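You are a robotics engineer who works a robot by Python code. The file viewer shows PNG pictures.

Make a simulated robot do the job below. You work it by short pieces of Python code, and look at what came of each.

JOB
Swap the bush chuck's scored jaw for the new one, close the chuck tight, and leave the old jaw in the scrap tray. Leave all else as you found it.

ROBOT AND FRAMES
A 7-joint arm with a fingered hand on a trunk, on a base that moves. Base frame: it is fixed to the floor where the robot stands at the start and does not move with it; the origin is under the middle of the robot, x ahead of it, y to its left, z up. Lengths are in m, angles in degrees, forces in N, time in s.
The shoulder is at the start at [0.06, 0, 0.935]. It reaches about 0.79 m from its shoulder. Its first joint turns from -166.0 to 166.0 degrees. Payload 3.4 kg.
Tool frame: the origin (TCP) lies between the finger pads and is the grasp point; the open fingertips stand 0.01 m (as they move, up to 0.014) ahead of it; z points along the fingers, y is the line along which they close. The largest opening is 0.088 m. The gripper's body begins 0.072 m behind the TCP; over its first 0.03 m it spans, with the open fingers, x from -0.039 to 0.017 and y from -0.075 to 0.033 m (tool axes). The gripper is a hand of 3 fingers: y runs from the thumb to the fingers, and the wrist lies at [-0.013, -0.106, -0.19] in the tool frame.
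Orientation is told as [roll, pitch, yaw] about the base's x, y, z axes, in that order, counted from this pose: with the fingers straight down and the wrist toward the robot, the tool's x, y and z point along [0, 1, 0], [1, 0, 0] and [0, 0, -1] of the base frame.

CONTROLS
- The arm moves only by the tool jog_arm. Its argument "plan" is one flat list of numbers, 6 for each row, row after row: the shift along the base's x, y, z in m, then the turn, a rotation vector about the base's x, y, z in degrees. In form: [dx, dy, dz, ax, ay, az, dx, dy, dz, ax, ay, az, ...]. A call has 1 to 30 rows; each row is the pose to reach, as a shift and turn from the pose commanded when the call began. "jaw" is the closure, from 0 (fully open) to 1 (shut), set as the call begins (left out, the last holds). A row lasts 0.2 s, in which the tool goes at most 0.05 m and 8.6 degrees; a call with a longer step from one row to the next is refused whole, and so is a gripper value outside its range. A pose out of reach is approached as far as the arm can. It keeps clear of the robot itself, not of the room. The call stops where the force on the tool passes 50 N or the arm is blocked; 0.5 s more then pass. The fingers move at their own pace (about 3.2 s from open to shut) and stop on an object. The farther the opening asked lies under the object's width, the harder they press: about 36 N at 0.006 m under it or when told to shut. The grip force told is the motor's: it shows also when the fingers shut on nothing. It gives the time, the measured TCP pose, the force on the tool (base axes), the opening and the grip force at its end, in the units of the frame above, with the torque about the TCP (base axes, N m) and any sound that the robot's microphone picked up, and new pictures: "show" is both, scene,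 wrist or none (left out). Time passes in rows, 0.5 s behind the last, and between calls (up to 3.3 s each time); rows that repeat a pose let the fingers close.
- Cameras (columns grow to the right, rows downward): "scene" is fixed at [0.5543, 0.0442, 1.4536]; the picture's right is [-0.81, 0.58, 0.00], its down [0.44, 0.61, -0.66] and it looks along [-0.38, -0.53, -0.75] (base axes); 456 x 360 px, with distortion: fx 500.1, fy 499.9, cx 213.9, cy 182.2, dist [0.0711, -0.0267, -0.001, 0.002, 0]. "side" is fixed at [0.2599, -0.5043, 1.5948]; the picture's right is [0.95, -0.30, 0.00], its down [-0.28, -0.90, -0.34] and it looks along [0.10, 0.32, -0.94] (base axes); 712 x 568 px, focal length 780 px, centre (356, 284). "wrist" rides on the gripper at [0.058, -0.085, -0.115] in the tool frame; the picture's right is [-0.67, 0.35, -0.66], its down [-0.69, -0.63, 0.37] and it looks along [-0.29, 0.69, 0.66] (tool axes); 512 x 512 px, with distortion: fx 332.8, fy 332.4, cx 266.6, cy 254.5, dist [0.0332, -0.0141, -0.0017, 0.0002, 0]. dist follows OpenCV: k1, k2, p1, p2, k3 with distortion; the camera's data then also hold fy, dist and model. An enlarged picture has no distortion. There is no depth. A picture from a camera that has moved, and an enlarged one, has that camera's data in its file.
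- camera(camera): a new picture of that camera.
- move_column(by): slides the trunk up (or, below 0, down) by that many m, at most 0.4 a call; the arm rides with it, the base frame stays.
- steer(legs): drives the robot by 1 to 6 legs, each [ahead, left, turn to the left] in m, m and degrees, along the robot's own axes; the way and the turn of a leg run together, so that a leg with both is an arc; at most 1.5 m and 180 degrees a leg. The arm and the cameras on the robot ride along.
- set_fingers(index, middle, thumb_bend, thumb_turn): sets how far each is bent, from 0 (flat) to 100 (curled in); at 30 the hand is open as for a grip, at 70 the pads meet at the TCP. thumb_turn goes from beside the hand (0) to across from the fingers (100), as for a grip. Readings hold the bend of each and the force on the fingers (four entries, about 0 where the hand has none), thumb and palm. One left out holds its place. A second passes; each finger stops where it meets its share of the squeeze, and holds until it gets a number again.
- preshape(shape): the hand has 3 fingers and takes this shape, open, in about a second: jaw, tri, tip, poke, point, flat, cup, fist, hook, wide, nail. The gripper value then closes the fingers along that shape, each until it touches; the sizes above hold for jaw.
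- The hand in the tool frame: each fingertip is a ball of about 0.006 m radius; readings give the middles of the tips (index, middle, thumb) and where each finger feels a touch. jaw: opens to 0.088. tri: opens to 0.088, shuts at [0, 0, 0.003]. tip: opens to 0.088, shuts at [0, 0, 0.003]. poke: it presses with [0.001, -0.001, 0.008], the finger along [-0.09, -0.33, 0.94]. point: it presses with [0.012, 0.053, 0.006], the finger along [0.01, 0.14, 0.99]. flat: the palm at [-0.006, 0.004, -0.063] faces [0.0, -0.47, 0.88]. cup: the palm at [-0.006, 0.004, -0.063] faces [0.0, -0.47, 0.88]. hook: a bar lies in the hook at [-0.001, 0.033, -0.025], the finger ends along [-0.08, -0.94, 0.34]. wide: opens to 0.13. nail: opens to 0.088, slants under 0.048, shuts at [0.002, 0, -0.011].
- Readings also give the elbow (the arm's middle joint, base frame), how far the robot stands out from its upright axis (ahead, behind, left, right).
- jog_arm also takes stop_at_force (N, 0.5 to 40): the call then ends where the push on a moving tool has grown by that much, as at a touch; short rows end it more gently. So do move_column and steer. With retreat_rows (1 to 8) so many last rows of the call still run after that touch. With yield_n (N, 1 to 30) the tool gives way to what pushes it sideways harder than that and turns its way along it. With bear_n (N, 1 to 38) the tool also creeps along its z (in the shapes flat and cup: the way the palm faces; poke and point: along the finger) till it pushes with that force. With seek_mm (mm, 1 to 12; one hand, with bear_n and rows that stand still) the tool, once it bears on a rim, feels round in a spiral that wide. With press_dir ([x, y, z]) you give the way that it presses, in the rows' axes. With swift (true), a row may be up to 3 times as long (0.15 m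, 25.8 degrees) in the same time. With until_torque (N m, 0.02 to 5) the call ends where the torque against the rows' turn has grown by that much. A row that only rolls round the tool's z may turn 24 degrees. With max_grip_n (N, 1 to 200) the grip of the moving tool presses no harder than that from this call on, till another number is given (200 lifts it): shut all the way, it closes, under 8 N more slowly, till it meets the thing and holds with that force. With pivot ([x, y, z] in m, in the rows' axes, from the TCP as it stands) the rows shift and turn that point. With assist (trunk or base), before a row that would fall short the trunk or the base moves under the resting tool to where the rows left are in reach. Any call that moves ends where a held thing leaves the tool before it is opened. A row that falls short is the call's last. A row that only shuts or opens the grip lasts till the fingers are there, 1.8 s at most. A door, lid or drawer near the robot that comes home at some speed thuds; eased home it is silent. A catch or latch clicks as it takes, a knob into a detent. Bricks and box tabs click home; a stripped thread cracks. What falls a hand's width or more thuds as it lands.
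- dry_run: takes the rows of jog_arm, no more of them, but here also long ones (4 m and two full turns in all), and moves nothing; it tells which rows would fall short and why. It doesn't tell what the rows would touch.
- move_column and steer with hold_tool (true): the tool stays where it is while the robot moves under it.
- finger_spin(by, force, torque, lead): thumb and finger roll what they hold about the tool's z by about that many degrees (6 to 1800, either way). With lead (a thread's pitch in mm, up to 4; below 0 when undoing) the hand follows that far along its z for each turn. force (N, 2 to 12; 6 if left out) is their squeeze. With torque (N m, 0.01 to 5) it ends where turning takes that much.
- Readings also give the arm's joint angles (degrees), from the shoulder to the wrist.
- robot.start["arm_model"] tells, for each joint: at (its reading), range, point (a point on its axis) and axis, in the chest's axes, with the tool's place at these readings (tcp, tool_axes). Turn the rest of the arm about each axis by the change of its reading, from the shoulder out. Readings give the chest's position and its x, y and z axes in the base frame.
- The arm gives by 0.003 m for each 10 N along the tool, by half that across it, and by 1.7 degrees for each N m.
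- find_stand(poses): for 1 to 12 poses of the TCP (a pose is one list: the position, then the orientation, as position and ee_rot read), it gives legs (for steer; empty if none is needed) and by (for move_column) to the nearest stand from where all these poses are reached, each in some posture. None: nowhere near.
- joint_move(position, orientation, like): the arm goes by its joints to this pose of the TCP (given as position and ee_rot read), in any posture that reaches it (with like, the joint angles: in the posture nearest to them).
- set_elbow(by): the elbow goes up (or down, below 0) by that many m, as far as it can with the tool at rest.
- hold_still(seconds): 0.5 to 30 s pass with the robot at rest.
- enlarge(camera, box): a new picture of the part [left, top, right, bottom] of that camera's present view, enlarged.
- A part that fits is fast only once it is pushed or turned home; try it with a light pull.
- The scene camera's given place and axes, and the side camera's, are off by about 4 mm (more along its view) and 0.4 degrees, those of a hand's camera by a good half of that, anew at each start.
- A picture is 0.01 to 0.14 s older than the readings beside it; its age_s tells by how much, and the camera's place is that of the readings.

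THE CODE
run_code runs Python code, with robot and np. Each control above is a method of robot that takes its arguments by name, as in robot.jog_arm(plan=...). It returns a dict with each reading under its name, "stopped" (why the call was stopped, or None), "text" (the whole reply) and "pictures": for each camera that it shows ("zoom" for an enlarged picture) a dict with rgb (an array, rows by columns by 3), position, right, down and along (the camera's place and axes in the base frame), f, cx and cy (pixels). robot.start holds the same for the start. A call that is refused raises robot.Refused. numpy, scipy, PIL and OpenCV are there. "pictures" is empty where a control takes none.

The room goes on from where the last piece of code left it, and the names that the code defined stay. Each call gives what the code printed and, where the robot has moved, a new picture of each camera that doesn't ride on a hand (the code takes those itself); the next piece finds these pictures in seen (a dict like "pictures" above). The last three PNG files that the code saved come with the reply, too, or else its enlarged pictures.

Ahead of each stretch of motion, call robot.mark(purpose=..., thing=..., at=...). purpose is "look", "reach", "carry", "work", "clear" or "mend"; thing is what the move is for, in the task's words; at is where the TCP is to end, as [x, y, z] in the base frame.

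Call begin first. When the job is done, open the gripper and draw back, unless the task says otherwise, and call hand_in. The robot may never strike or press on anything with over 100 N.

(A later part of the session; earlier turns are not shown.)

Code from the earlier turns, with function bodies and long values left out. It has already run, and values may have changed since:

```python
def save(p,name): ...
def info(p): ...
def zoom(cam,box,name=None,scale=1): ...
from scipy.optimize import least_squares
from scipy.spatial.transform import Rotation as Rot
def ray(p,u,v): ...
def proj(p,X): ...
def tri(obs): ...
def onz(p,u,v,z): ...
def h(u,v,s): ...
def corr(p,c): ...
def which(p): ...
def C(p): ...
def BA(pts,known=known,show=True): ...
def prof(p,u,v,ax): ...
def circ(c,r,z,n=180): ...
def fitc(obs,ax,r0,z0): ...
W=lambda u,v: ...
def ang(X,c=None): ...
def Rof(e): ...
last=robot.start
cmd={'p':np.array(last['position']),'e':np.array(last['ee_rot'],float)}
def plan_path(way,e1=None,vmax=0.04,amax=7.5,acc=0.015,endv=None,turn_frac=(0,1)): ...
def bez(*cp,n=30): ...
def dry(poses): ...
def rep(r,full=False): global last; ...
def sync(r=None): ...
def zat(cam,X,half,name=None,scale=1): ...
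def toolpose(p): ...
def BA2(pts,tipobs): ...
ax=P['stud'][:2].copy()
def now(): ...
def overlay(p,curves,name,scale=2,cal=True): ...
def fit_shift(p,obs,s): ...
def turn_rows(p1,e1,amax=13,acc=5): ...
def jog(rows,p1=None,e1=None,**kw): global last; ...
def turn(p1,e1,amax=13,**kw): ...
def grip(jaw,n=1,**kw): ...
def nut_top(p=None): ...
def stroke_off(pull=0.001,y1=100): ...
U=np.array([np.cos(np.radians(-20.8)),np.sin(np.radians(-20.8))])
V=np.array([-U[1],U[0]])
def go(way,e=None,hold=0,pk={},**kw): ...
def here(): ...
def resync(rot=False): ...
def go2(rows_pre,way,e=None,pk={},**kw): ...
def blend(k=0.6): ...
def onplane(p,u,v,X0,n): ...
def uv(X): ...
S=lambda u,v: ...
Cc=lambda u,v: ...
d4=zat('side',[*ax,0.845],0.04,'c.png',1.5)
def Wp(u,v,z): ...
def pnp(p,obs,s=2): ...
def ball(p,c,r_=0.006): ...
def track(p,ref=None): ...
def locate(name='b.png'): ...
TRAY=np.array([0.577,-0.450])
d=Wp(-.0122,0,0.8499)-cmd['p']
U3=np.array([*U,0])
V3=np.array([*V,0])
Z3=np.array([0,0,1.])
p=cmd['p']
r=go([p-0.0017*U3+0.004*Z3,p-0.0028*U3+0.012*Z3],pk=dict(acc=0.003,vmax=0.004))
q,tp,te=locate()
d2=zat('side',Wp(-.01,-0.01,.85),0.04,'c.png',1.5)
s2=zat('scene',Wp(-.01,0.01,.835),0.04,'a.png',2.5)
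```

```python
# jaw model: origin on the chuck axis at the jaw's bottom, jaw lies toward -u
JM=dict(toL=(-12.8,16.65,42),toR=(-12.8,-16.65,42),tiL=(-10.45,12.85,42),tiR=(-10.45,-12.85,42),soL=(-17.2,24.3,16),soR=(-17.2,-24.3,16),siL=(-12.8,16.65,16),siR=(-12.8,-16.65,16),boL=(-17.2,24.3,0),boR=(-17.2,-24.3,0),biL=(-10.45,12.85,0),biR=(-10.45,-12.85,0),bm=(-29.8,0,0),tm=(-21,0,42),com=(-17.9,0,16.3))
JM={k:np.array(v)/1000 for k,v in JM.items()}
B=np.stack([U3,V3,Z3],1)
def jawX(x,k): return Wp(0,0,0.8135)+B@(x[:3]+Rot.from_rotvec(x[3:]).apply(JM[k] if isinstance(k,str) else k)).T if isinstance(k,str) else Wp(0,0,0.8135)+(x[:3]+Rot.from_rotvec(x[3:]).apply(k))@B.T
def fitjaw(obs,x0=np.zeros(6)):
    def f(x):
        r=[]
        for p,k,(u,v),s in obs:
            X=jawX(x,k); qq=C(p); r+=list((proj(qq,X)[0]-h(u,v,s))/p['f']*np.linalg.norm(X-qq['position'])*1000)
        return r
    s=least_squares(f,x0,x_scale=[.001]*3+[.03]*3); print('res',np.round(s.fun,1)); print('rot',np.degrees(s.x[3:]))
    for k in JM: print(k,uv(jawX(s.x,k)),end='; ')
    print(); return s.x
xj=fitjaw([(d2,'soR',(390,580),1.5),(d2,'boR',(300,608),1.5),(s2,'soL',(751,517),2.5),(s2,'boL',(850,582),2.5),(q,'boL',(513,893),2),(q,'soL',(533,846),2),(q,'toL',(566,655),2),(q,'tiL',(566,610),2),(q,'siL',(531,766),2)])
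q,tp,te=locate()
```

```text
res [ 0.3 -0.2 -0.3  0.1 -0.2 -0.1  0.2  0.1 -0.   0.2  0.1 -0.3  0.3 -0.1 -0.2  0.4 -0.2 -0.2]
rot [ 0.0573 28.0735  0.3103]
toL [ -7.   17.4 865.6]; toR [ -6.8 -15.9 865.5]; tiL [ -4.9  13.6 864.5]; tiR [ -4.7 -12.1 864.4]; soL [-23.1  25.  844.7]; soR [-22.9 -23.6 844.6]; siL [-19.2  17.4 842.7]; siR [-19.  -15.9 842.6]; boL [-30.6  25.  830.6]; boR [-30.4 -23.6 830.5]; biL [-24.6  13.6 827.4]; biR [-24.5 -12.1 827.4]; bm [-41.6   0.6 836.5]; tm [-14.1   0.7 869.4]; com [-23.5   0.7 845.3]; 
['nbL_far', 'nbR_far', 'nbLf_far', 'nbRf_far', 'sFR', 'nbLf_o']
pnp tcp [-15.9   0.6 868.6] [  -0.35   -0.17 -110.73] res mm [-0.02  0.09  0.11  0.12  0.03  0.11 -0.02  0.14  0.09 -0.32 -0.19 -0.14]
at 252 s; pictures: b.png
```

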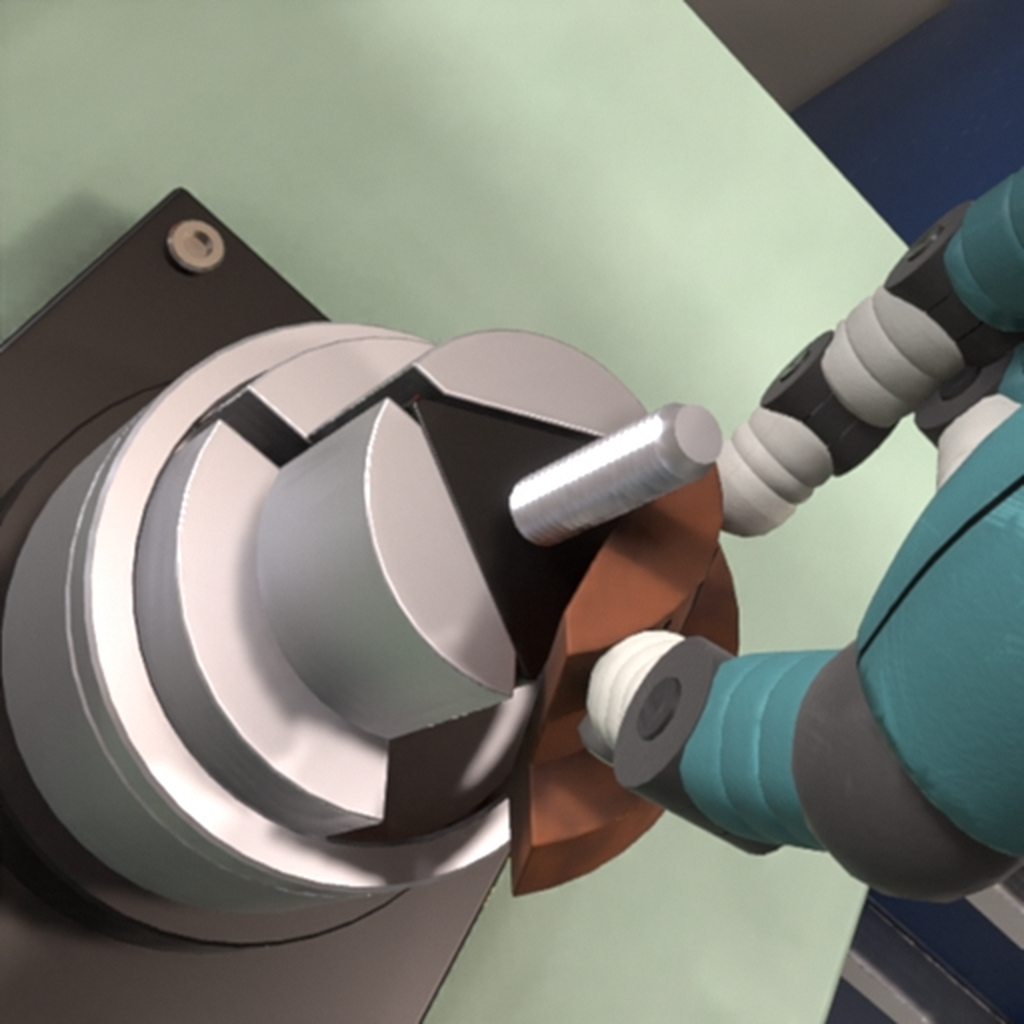

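```python
robot.mark(purpose='mend',thing="the scored jaw",at=[float(x) for x in Wp(-.020,0,0.857)])
rows=[[*(du*U3+dz*Z3)/1000,0,0,0] for du,dz in[(-1.8,-0.8),(-3.4,-1.8),(-4.5,-3.2),(-4.7,-5.5),(-4.7,-8.5),(-4.7,-11.5)]]
r=jog(rows,cmd['p']+np.array(rows[-1][:3]),jaw=0.785); rep(r)
q,tp,te=locate()
d2=zat('side',Wp(-.01,-0.01,.85),0.04,'c.png',1.5)
s2=zat('scene',Wp(-.01,0.01,.835),0.04,'a.png',2.5)
```

```text
t: 254.3 | position: [0.4047, -0.3319, 0.8605] | ee_rot: [-0.4, -0.1, -110.7] | contact_force: [-5.3, 1.1, 3.7] | wrist_torque: [-0.02, 0.02, 0.01] | grip_width: 0.0148 | finger_force: 1.0 | bend: [64.0, 98.0, 63.0, 100.0] | finger forces: [3.0, 0.0, 0.0, 0.1, 2.0, 0.0] | fingertips: [[0.0005, 0.0127, 0.0032], [-0.0072, -0.0028, -0.047], [-0.0015, -0.0112, 0.0028]] | touch: [[0.0037, 0.0096, 0.0044], -, [0.0023, -0.0096, 0.003]] | joints allow a turn about the tool's z of: [120.0, -50.0]
['nbL_o', 'nbL_far', 'nbR_far', 'nbLf_far', 'nbRf_far', 'sFR', 'nbLf_o']
pnp tcp [-20.7   0.7 858.9] [  -0.36   -0.28 -110.9 ] res mm [ 0.11 -0.15  0.01  0.06  0.08  0.09 -0.    0.22 -0.12  0.06  0.08 -0.22 -0.17 -0.06]
at 254 s; pictures: scene, side, b.png, c.png, a.png
```

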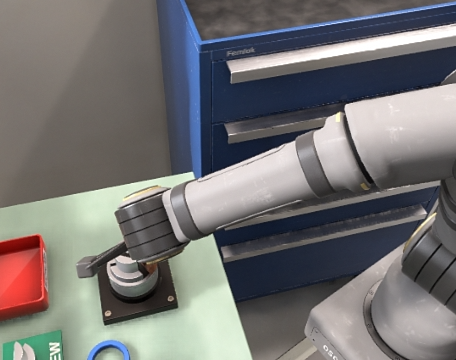

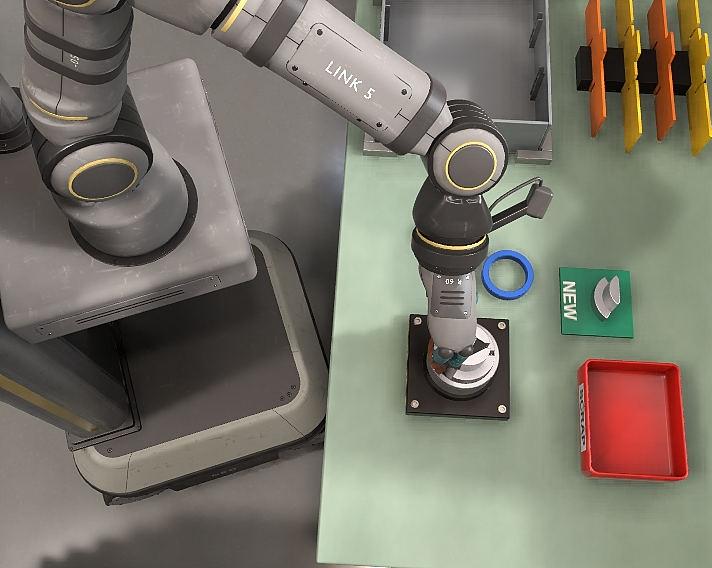

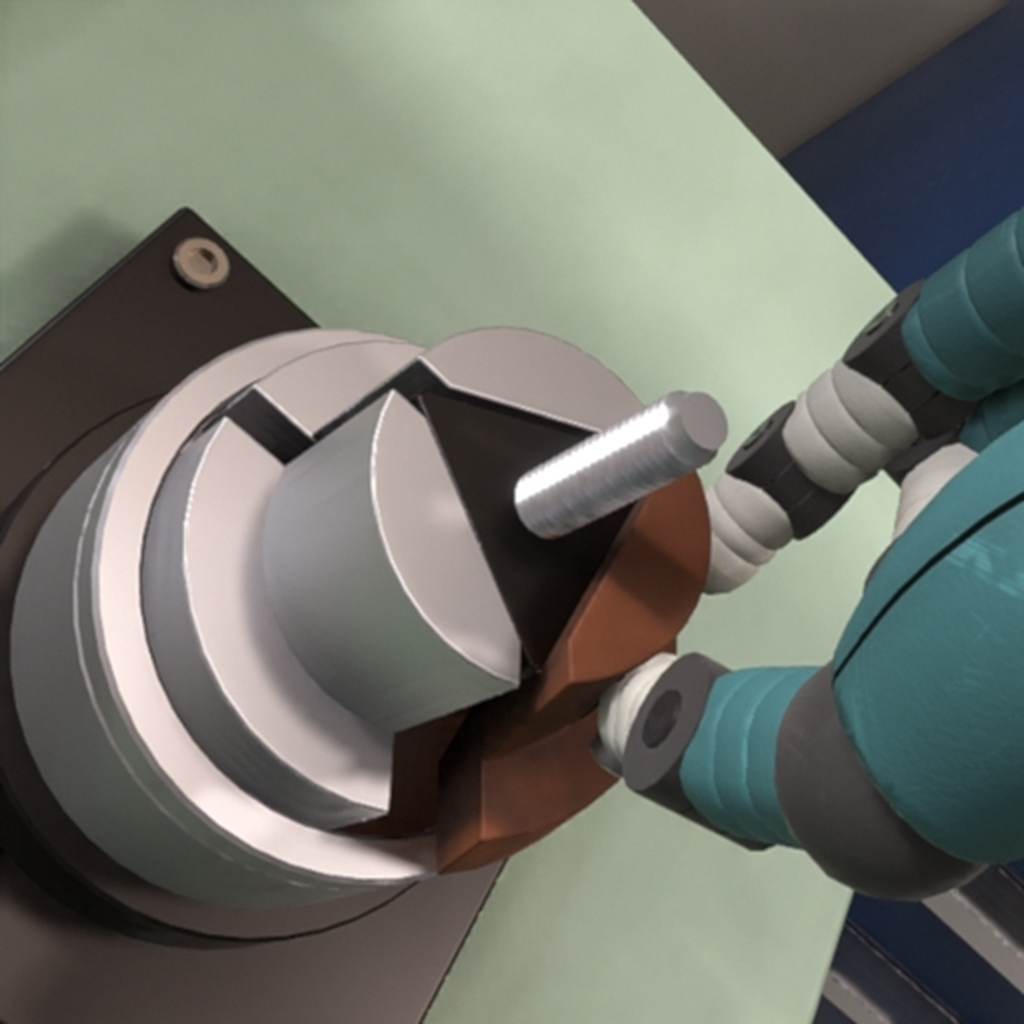

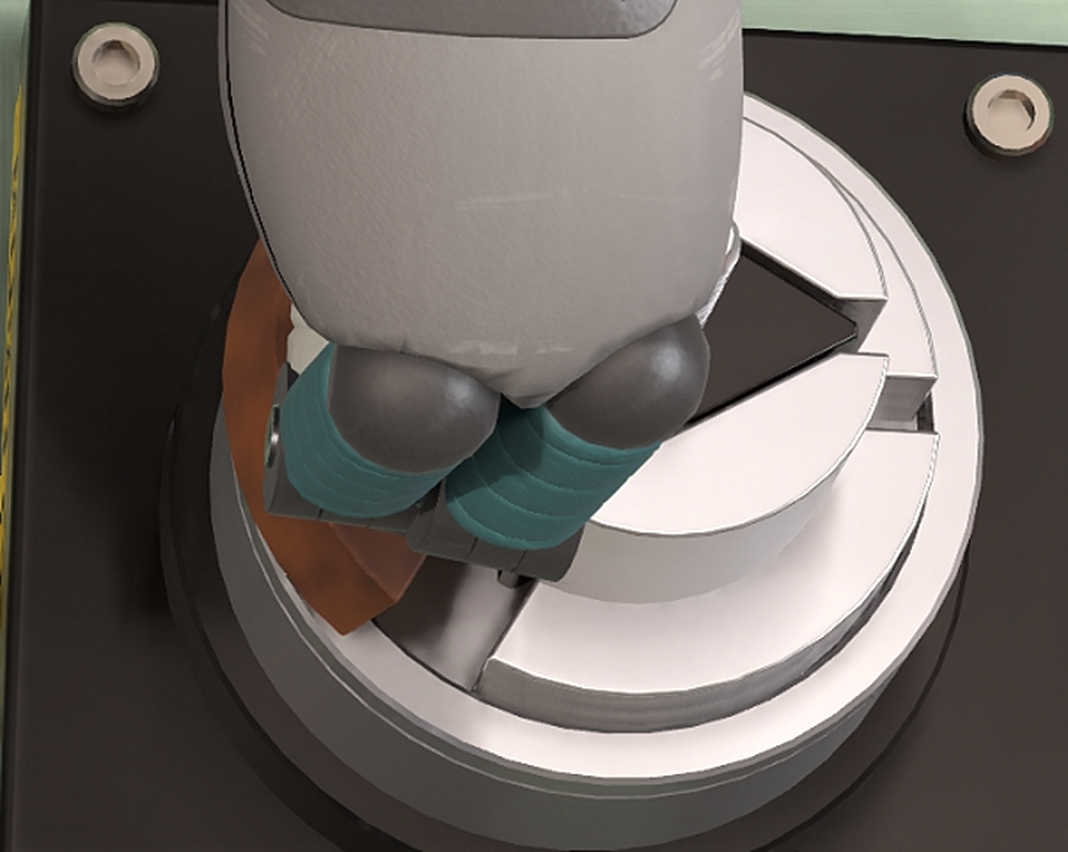

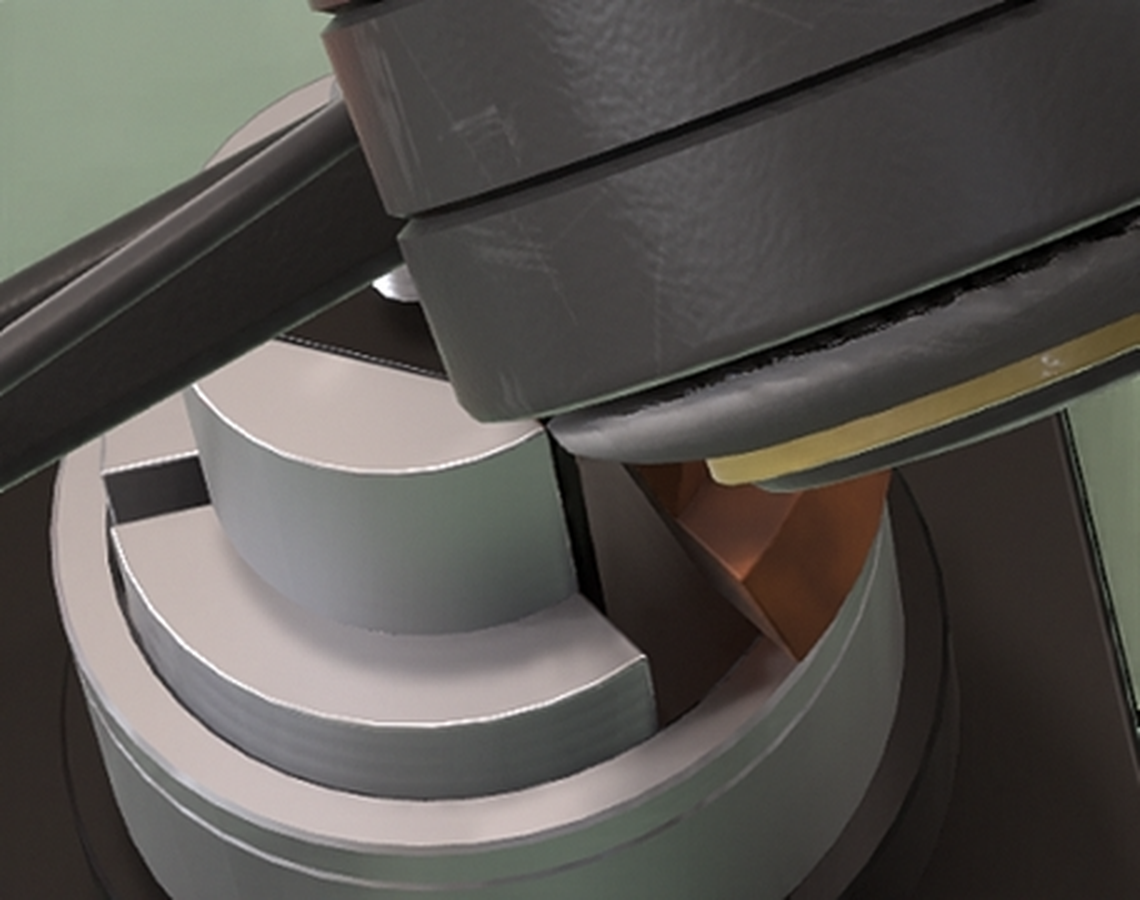

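```python
xj=fitjaw([(d2,'soR',(399,600),1.5),(d2,'boR',(342,635),1.5),(s2,'soL',(741,581),2.5),(s2,'boL',(798,660),2.5),(q,'boL',(438,874),2),(q,'soL',(480,838),2),(q,'toL',(573,681),2),(q,'tiL',(571,641),2),(q,'siL',(482,756),2)],xj)
print(xj)
# rim height from its outer edge in the side and scene views
S=lambda u,v:(d4,*h(u,v,1.5)); Cc=lambda u,v:(s2,*h(u,v,2.5)); Wq=lambda u,v:(q,*h(u,v,2))
print(fitc([S(181,490),S(510,818),S(255,270),Cc(430,800),Cc(660,728),Cc(108,540),Wq(141,580),Wq(400,838),Wq(205,432),Wq(220,765)],ax,.031,.82))
```

```text
res [-0.1 -0.1  0.   0.1 -0.2 -0.3  0.1  0.2 -0.2 -0.2  0.3 -0.1 -0.1  0.1 -0.1 -0.1  0.1  0.4]
rot [-0.189  13.4105 -0.1012]
toL [-11.1  17.6 860.1]; toR [-11.1 -15.7 860.2]; tiL [ -8.8  13.8 859.5]; tiR [ -8.8 -11.9 859.6]; soL [-21.4  25.2 835.8]; soR [-21.4 -23.4 835.9]; siL [-17.1  17.6 834.8]; siR [-17.2 -15.7 834.9]; boL [-25.1  25.2 820.2]; boR [-25.2 -23.4 820.4]; biL [-18.5  13.7 818.7]; biR [-18.6 -12.  818.8]; bm [-37.4   0.9 823.2]; tm [-19.1   1.  862. ]; com [-22.    0.9 836.3]; 
[-0.0084  0.0008  0.0028 -0.0033  0.2341 -0.0018]
(array([0.0311, 0.8204]), array([-0.2,  0.2,  1.2,  0.4,  0.1, -0.2,  0. , -0.1, -1.2, -0.2]))
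at 254 s; pictures: none, as the robot has not moved
```

```python
YR=-20.8; PH=-20
print(Rof([0,PH,YR]).T@B)
robot.mark(purpose='mend',thing="the scored jaw",at=[float(x) for x in Wp(-.028,0.010,0.885)])
cmd['p']=Wp(-.0197,0.0007,0.8575); cmd['e']=np.array([-0.38,-0.15,-110.75])
way=[Wp(-.024,0.0007,0.859)]+bez(Wp(-.024,0.0007,0.859),Wp(-.034,0.0007,0.862),Wp(-.036,0.004,0.880),Wp(-.030,0.011,0.885))
# slow first rows to release, turning only once clear
p0=cmd['p'].copy()
pre=[Wp(-.0215,.0007,.8585)-p0,Wp(-.025,.0007,.860)-p0,Wp(-.030,.0007,.864)-p0,Wp(-.033,.002,.872)-p0]
r=go2(pre,bez(Wp(-.033,.002,.872),Wp(-.035,.006,.886),Wp(-.030,.011,.885)),[0,PH,YR],pk=dict(amax=8.3,vmax=0.002,acc=0.001),jaw=0.80)
print(last['joint angles'],uv(now()[0]))
w5=zat('wrist',[*ax,0.85],0.06,'b.png',2)
d5=zat('side',Wp(-.01,0,.85),0.04,'c.png',1.5)
s5=zat('scene',Wp(-.012,0.005,.858),0.04,'a.png',2.5)
```

```text
[[ 0.      1.      0.    ]
 [ 0.9397 -0.      0.342 ]
 [ 0.342  -0.     -0.9397]]
t: 260.0 | position: [0.3994, -0.3197, 0.8864] | ee_rot: [0.1, -19.9, -20.9] | contact_force: [0.0, 0.0, -0.1] | wrist_torque: [0.01, 0.02, -0.02] | grip_width: 0.0166 | finger_force: 0.0 | bend: [62.0, 93.0, 62.0, 100.0] | finger forces: [0.1, 0.0, 0.0, 0.0, 0.0, 0.1] | fingertips: [[0.0005, 0.0143, 0.0028], [-0.0068, -0.0034, -0.0395], [-0.001, -0.0159, 0.0033]] | joints allow a turn about the tool's z of: [40.0, -200.0]
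[-68.7, 14.4, -135.0, 139.3, 92.5, 43.9, -112.8] [-31.1  10.2 886.6]
at 260 s; pictures: scene, side, b.png, c.png, a.png
```

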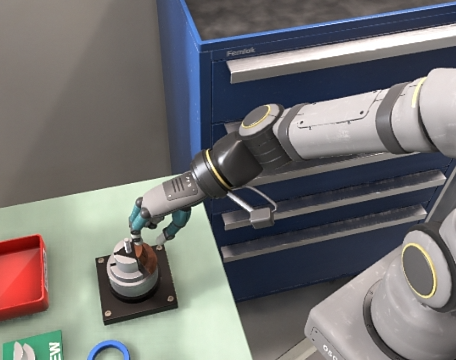

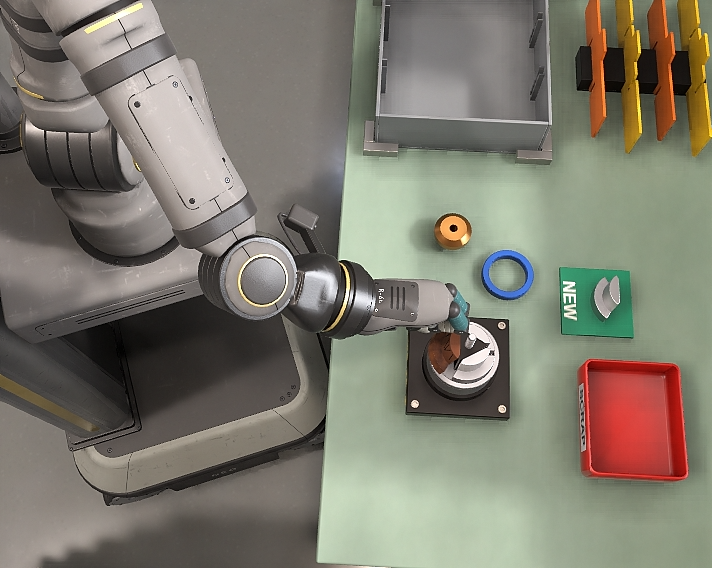

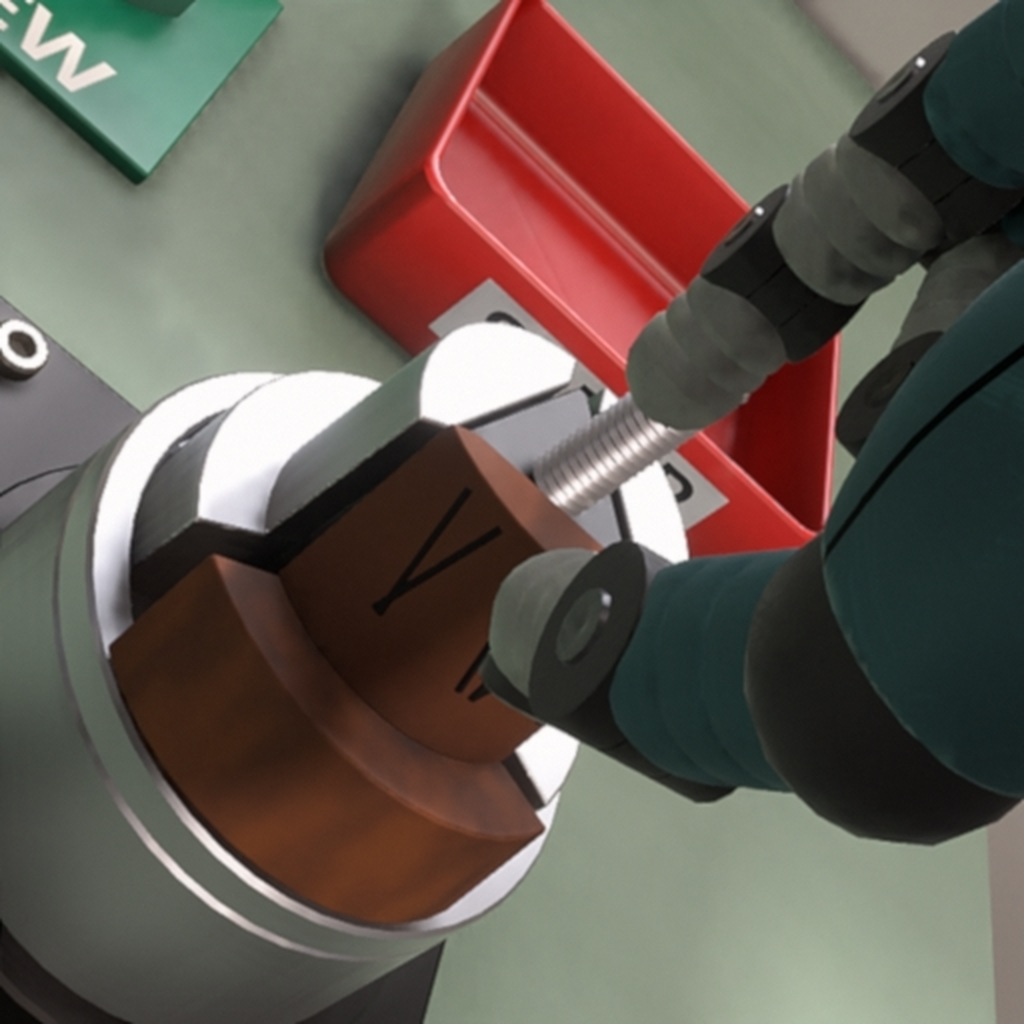

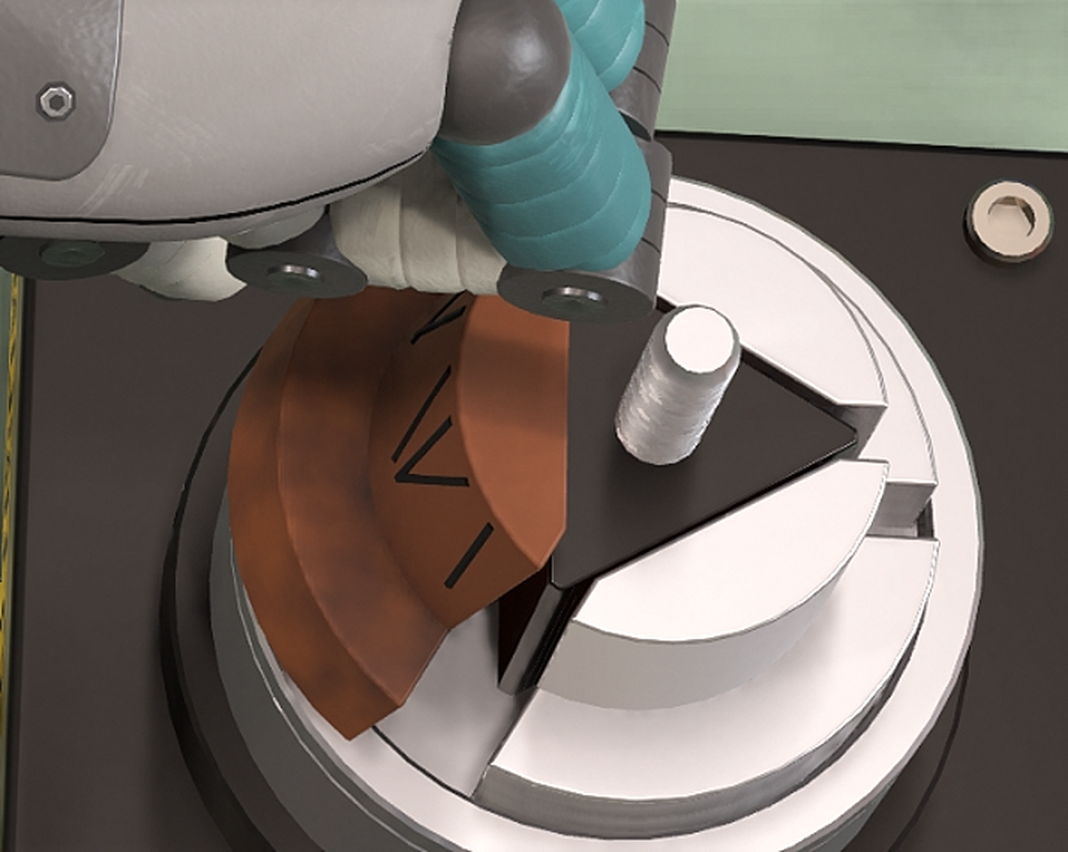

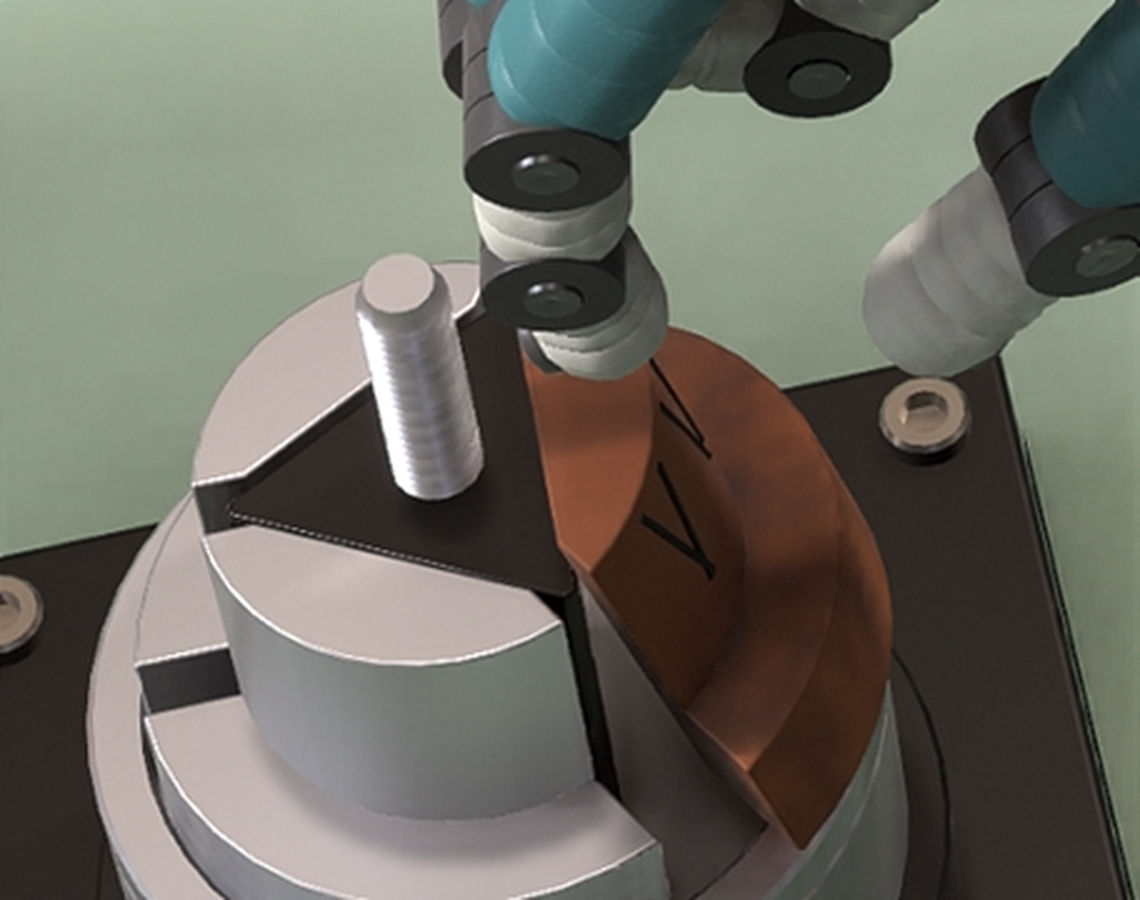

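```python
q,tp,te=pnp(w5,dict(nbL_o=(420,416),nbLf_o=(198,517),sFL=(22,346)))
ft=last['fingertips']
tips=[tp+Rof(te)@np.array(t) for t in([0,0.0146,0.003],[0,-0.0152,0.003])]
print([uv(t) for t in tips])
print('index',[uv(x) if i==0 else x for i,x in enumerate(tri([(C(s5),*h(600,314,2.5)),(C(q),*h(686,372,2))]))])
print('thumb',[uv(x) if i==0 else x for i,x in enumerate(tri([(C(s5),*h(928,310,2.5)),(C(d5),*h(192,235,1.5))]))])
xj=fitjaw([(d5,'soR',(402,706),1.5),(d5,'boR',(351,741),1.5),(d5,'toR',(541,567),1.5),(d5,'tiR',(566,526),1.5),(s5,'soL',(748,771),2.5),(s5,'boL',(802,849),2.5),(s5,'toL',(593,572),2.5),(s5,'tiL',(559,543),2.5)],xj)
overlay(s5,[ball(s5,t) for t in tips],'a.png',2.5); overlay(d5,[ball(d5,t) for t in tips],'c.png',1.5)
print(dry([[*Wp(-.0164,.012,.861),0,PH,YR],[*Wp(-.0345,.001,.857),0,PH,YR],[*Wp(-.042,.001,.87),0,PH,YR],[*Wp(-.04,-.03,.94),0,PH,YR]]))
```

```text
pnp tcp [-32.1  10.7 885. ] [  0.12 -20.01 -20.88] res mm [-0.04  0.13 -0.31  0.2   0.28 -0.28]
[array([-17.3,  10.7, 887.2]), array([-45.3,  10.7, 877. ])]
index [array([-16.2,   9.6, 886.1]), array([0.2, 0.2])]
thumb [array([-44.2,   9.2, 875.4]), array([0.7, 0.7])]
res [ 0.1 -0.1 -0.1  0.1 -0.  -0.2 -0.   0.1  0.  -0.2  0.   0.2 -0.1 -0.1  0.   0.1]
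rot [-0.0612 12.2788  0.3268]
toL [-11.4  17.8 860. ]; toR [-11.2 -15.5 860. ]; tiL [ -9.   14.  859.5]; tiR [ -8.9 -11.7 859.5]; soL [-21.2  25.4 835.5]; soR [-21.  -23.2 835.5]; siL [-16.9  17.7 834.6]; siR [-16.7 -15.6 834.6]; boL [-24.6  25.3 819.9]; boR [-24.4 -23.3 819.9]; biL [-18.   13.9 818.4]; biR [-17.8 -11.8 818.4]; bm [-36.8   1.  822.6]; tm [-19.3   1.1 861.7]; com [-21.7   1.1 835.9]; 
every row is in reach
fingertips at the last pose, as now bent (base frame): [[0.389, -0.359, 0.943], [0.358, -0.355, 0.977], [0.363, -0.35, 0.932]]
at 260 s; pictures: scene, side, a.png, c.png
```

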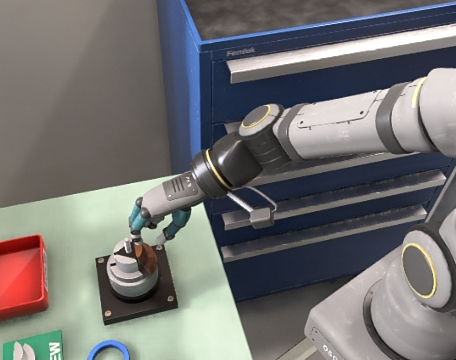

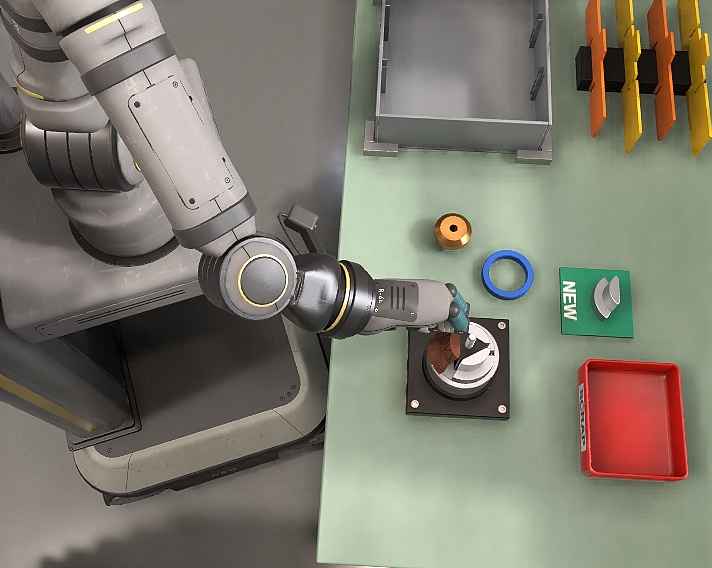

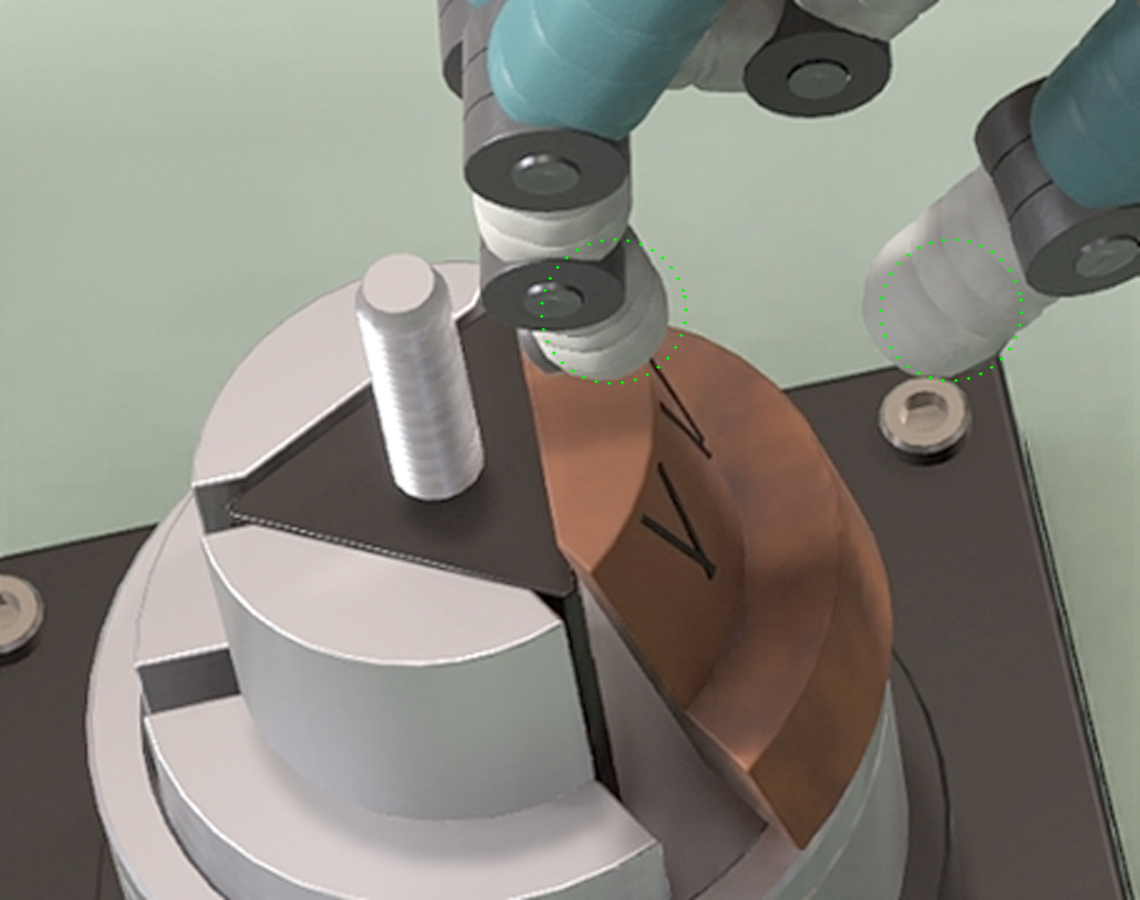

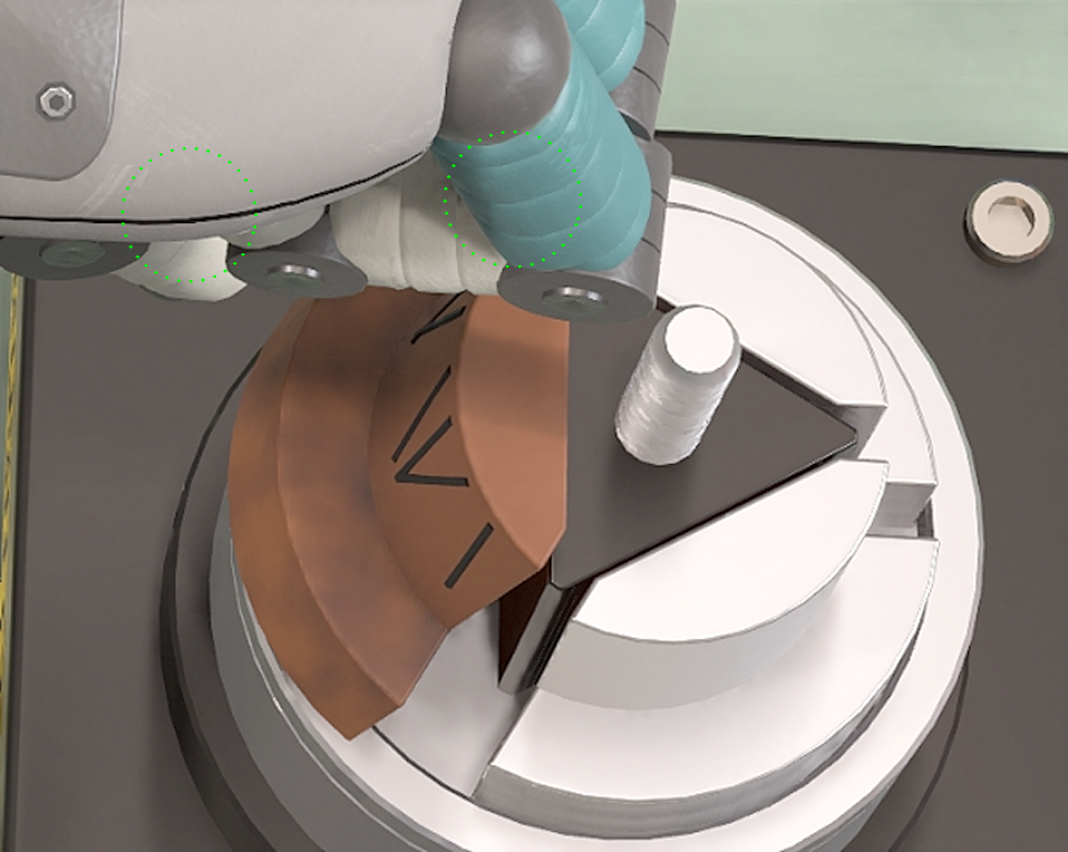

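```python
def Wm(u,v,z): return Wp(u/1000,v/1000,z/1000)
cmd['p']=Wm(-30.9,9.4,883.9)
robot.mark(purpose='reach',thing="the scored jaw",at=[float(x) for x in Wm(-17,12,861)])
r=go(bez(cmd['p'],Wm(-18,12.3,881),Wm(-17,12.2,874),Wm(-17,12.0,861.2)),pk=dict(acc=0.003,vmax=0.005,endv=0.002),stop_at_force=3)
print(uv(now()[0]))
w5=zat('wrist',[*ax,0.85],0.06,'b.png',2)
d5=zat('side',Wp(-.01,0,.85),0.04)
s5=zat('scene',Wp(-.012,0.005,.858),0.04)
def showtips(tp,e=None,T=([0,0.0146,0.003],[0,-0.0152,0.003])):
    tips=[tp+Rof(cmd['e'] if e is None else e)@np.array(t) for t in T]
    overlay(s5,[ball(s5,t) for t in tips],'a.png',2.5); overlay(d5,[ball(d5,t) for t in tips],'c.png',1.5)
showtips(cmd['p'])
```

```text
t: 262.1 | position: [0.4135, -0.3215, 0.8634] | ee_rot: [0.3, -19.9, -21.1] | contact_force: [-1.0, -0.9, 0.4] | wrist_torque: [-0.01, -0.02, -0.03] | grip_width: 0.0166 | finger_force: 0.1 | bend: [62.0, 93.0, 62.0, 100.0] | finger forces: [0.0, 0.0, 0.0, 0.0, 0.0, 0.0] | fingertips: [[0.0005, 0.0143, 0.0028], [-0.0068, -0.0034, -0.0395], [-0.001, -0.0159, 0.0033]] | joints allow a turn about the tool's z of: [330.0, -200.0]
[-18.2  14.3 862.3]
at 262 s; pictures: scene, side, b.png, a.png, c.png
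```

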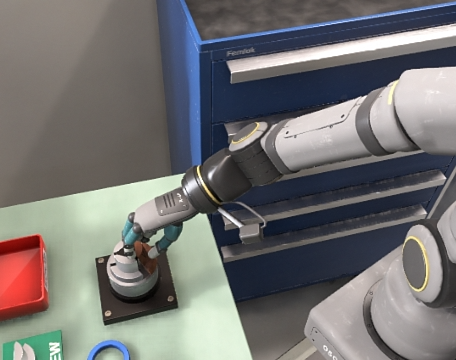

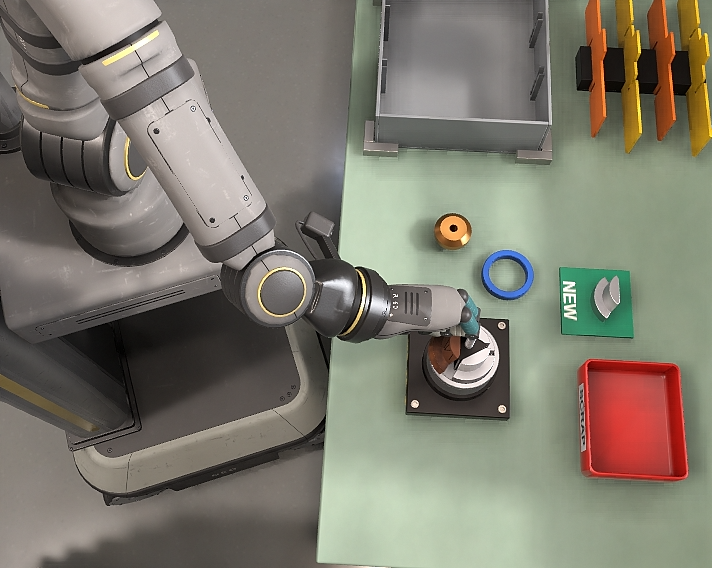

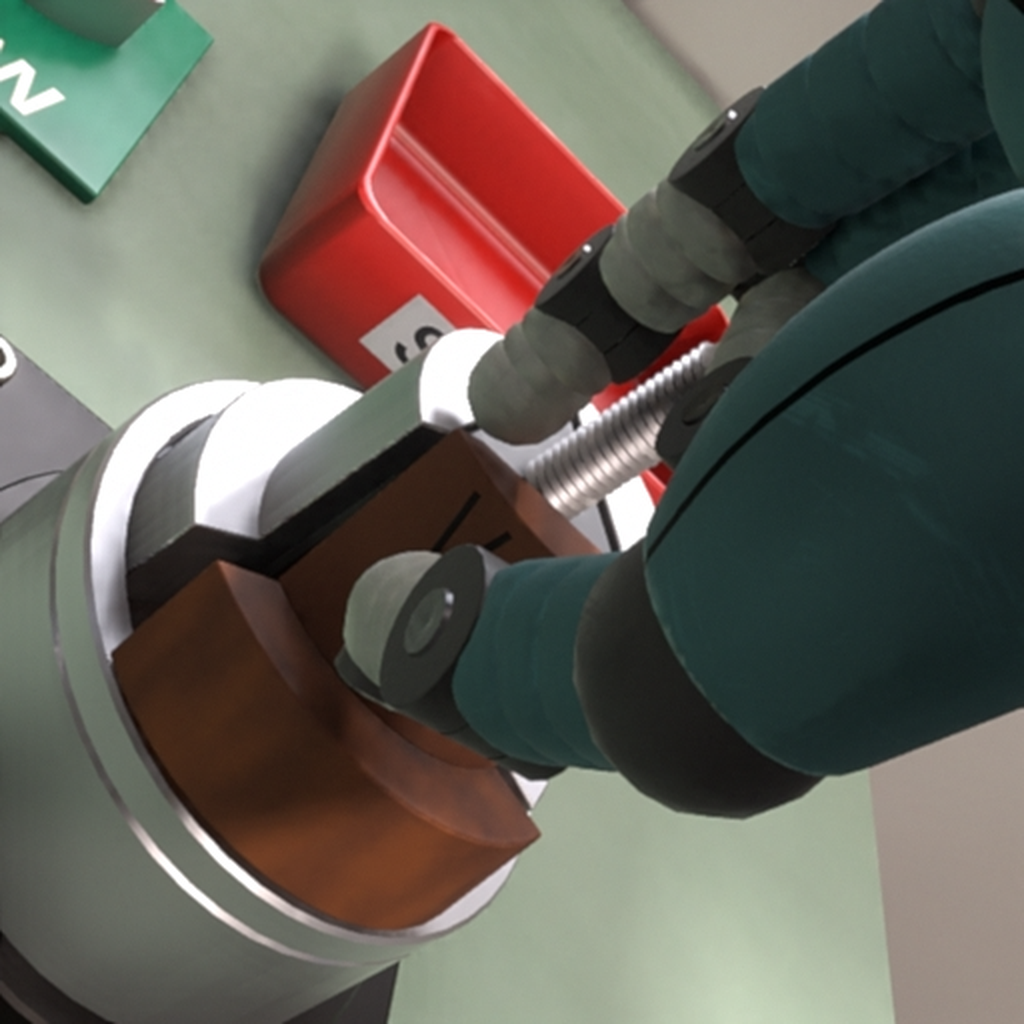

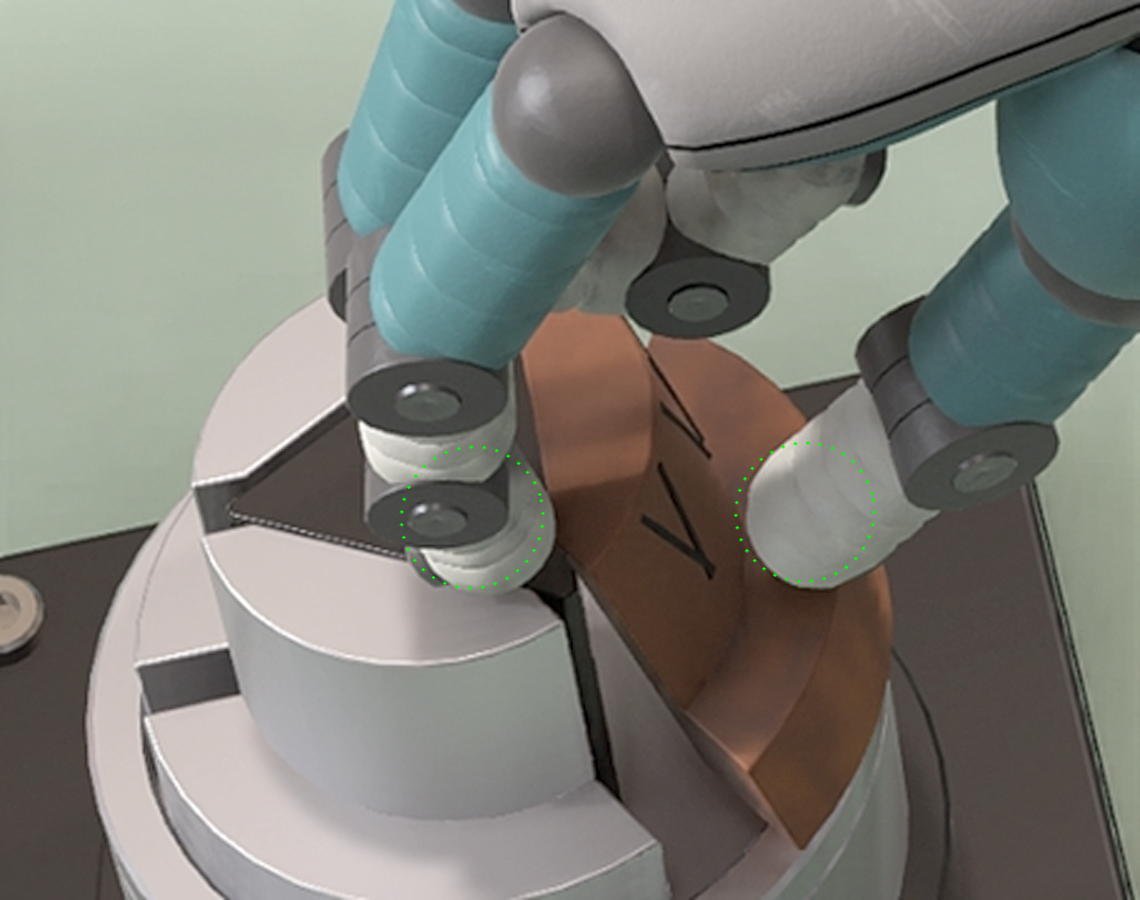

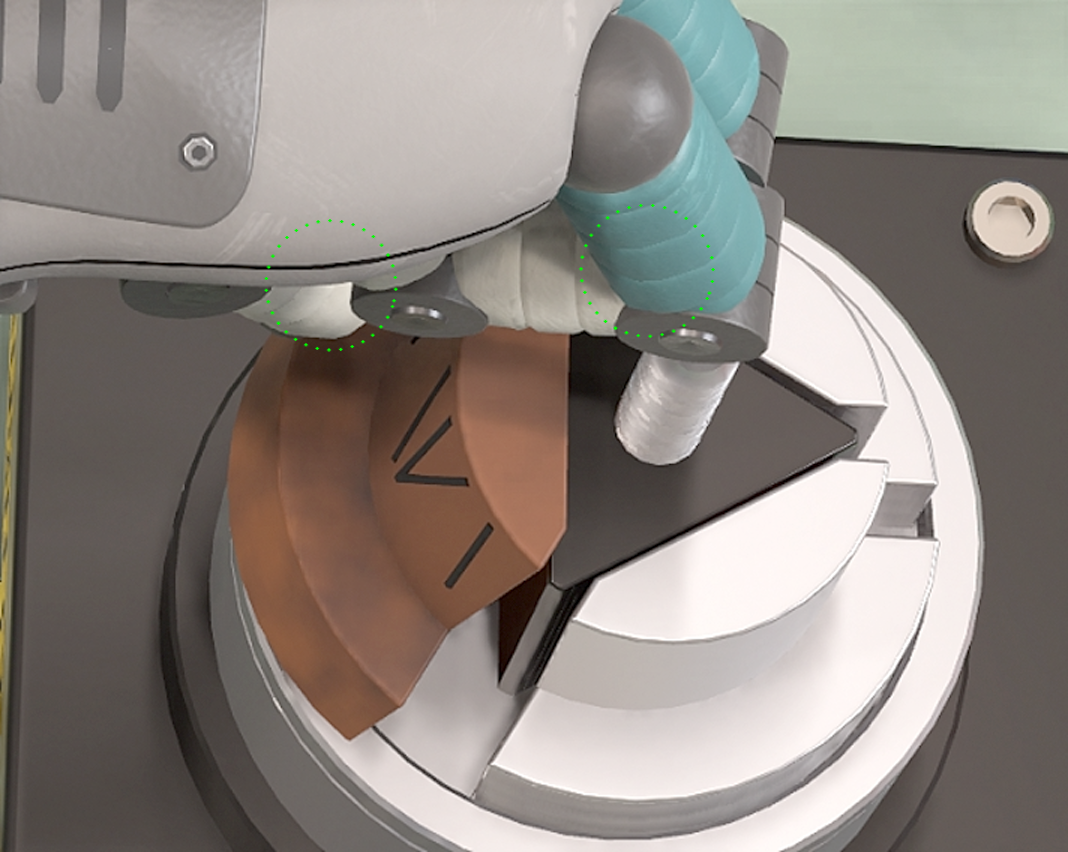

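```python
cmd['p']=Wm(-17.8,12.8,861.5)
robot.mark(purpose='work',thing="the scored jaw",at=[float(x) for x in Wm(-34,1.2,856.5)])
r=go([Wm(-20,12,860.2),Wm(-24,11.2,859.4),Wm(-28,10.5,858.8),Wm(-31.5,8,857.8),Wm(-33.2,4,857),Wm(-34,1.2,856.5)],pk=dict(acc=0.0015,vmax=0.003),stop_at_force=4)
print(uv(now()[0]))
w5=zat('wrist',Wp(-.02,0,.85),0.05,'b.png',2)
d5=zat('side',Wp(-.02,0,.85),0.04)
s5=zat('scene',Wp(-.022,0.005,.858),0.04)
showtips(cmd['p'])
```

```text
t: 264.5 | position: [0.3949, -0.3273, 0.8574] | ee_rot: [0.3, -19.9, -21.1] | contact_force: [0.7, 0.0, 0.2] | wrist_torque: [0.04, 0.0, 0.0] | grip_width: 0.0166 | finger_force: 0.0 | bend: [61.0, 93.0, 62.0, 100.0] | finger forces: [0.3, 0.0, 0.0, 0.0, 0.1, 0.0] | fingertips: [[0.0003, 0.0153, 0.0036], [-0.0068, -0.0034, -0.0395], [-0.001, -0.0159, 0.0033]] | touch: [[0.0003, 0.0104, 0.0021], -, -] | joints allow a turn about the tool's z of: [320.0, -200.0]
[-34.    1.8 857.2]
at 264 s; pictures: scene, side, b.png, a.png, c.png
```

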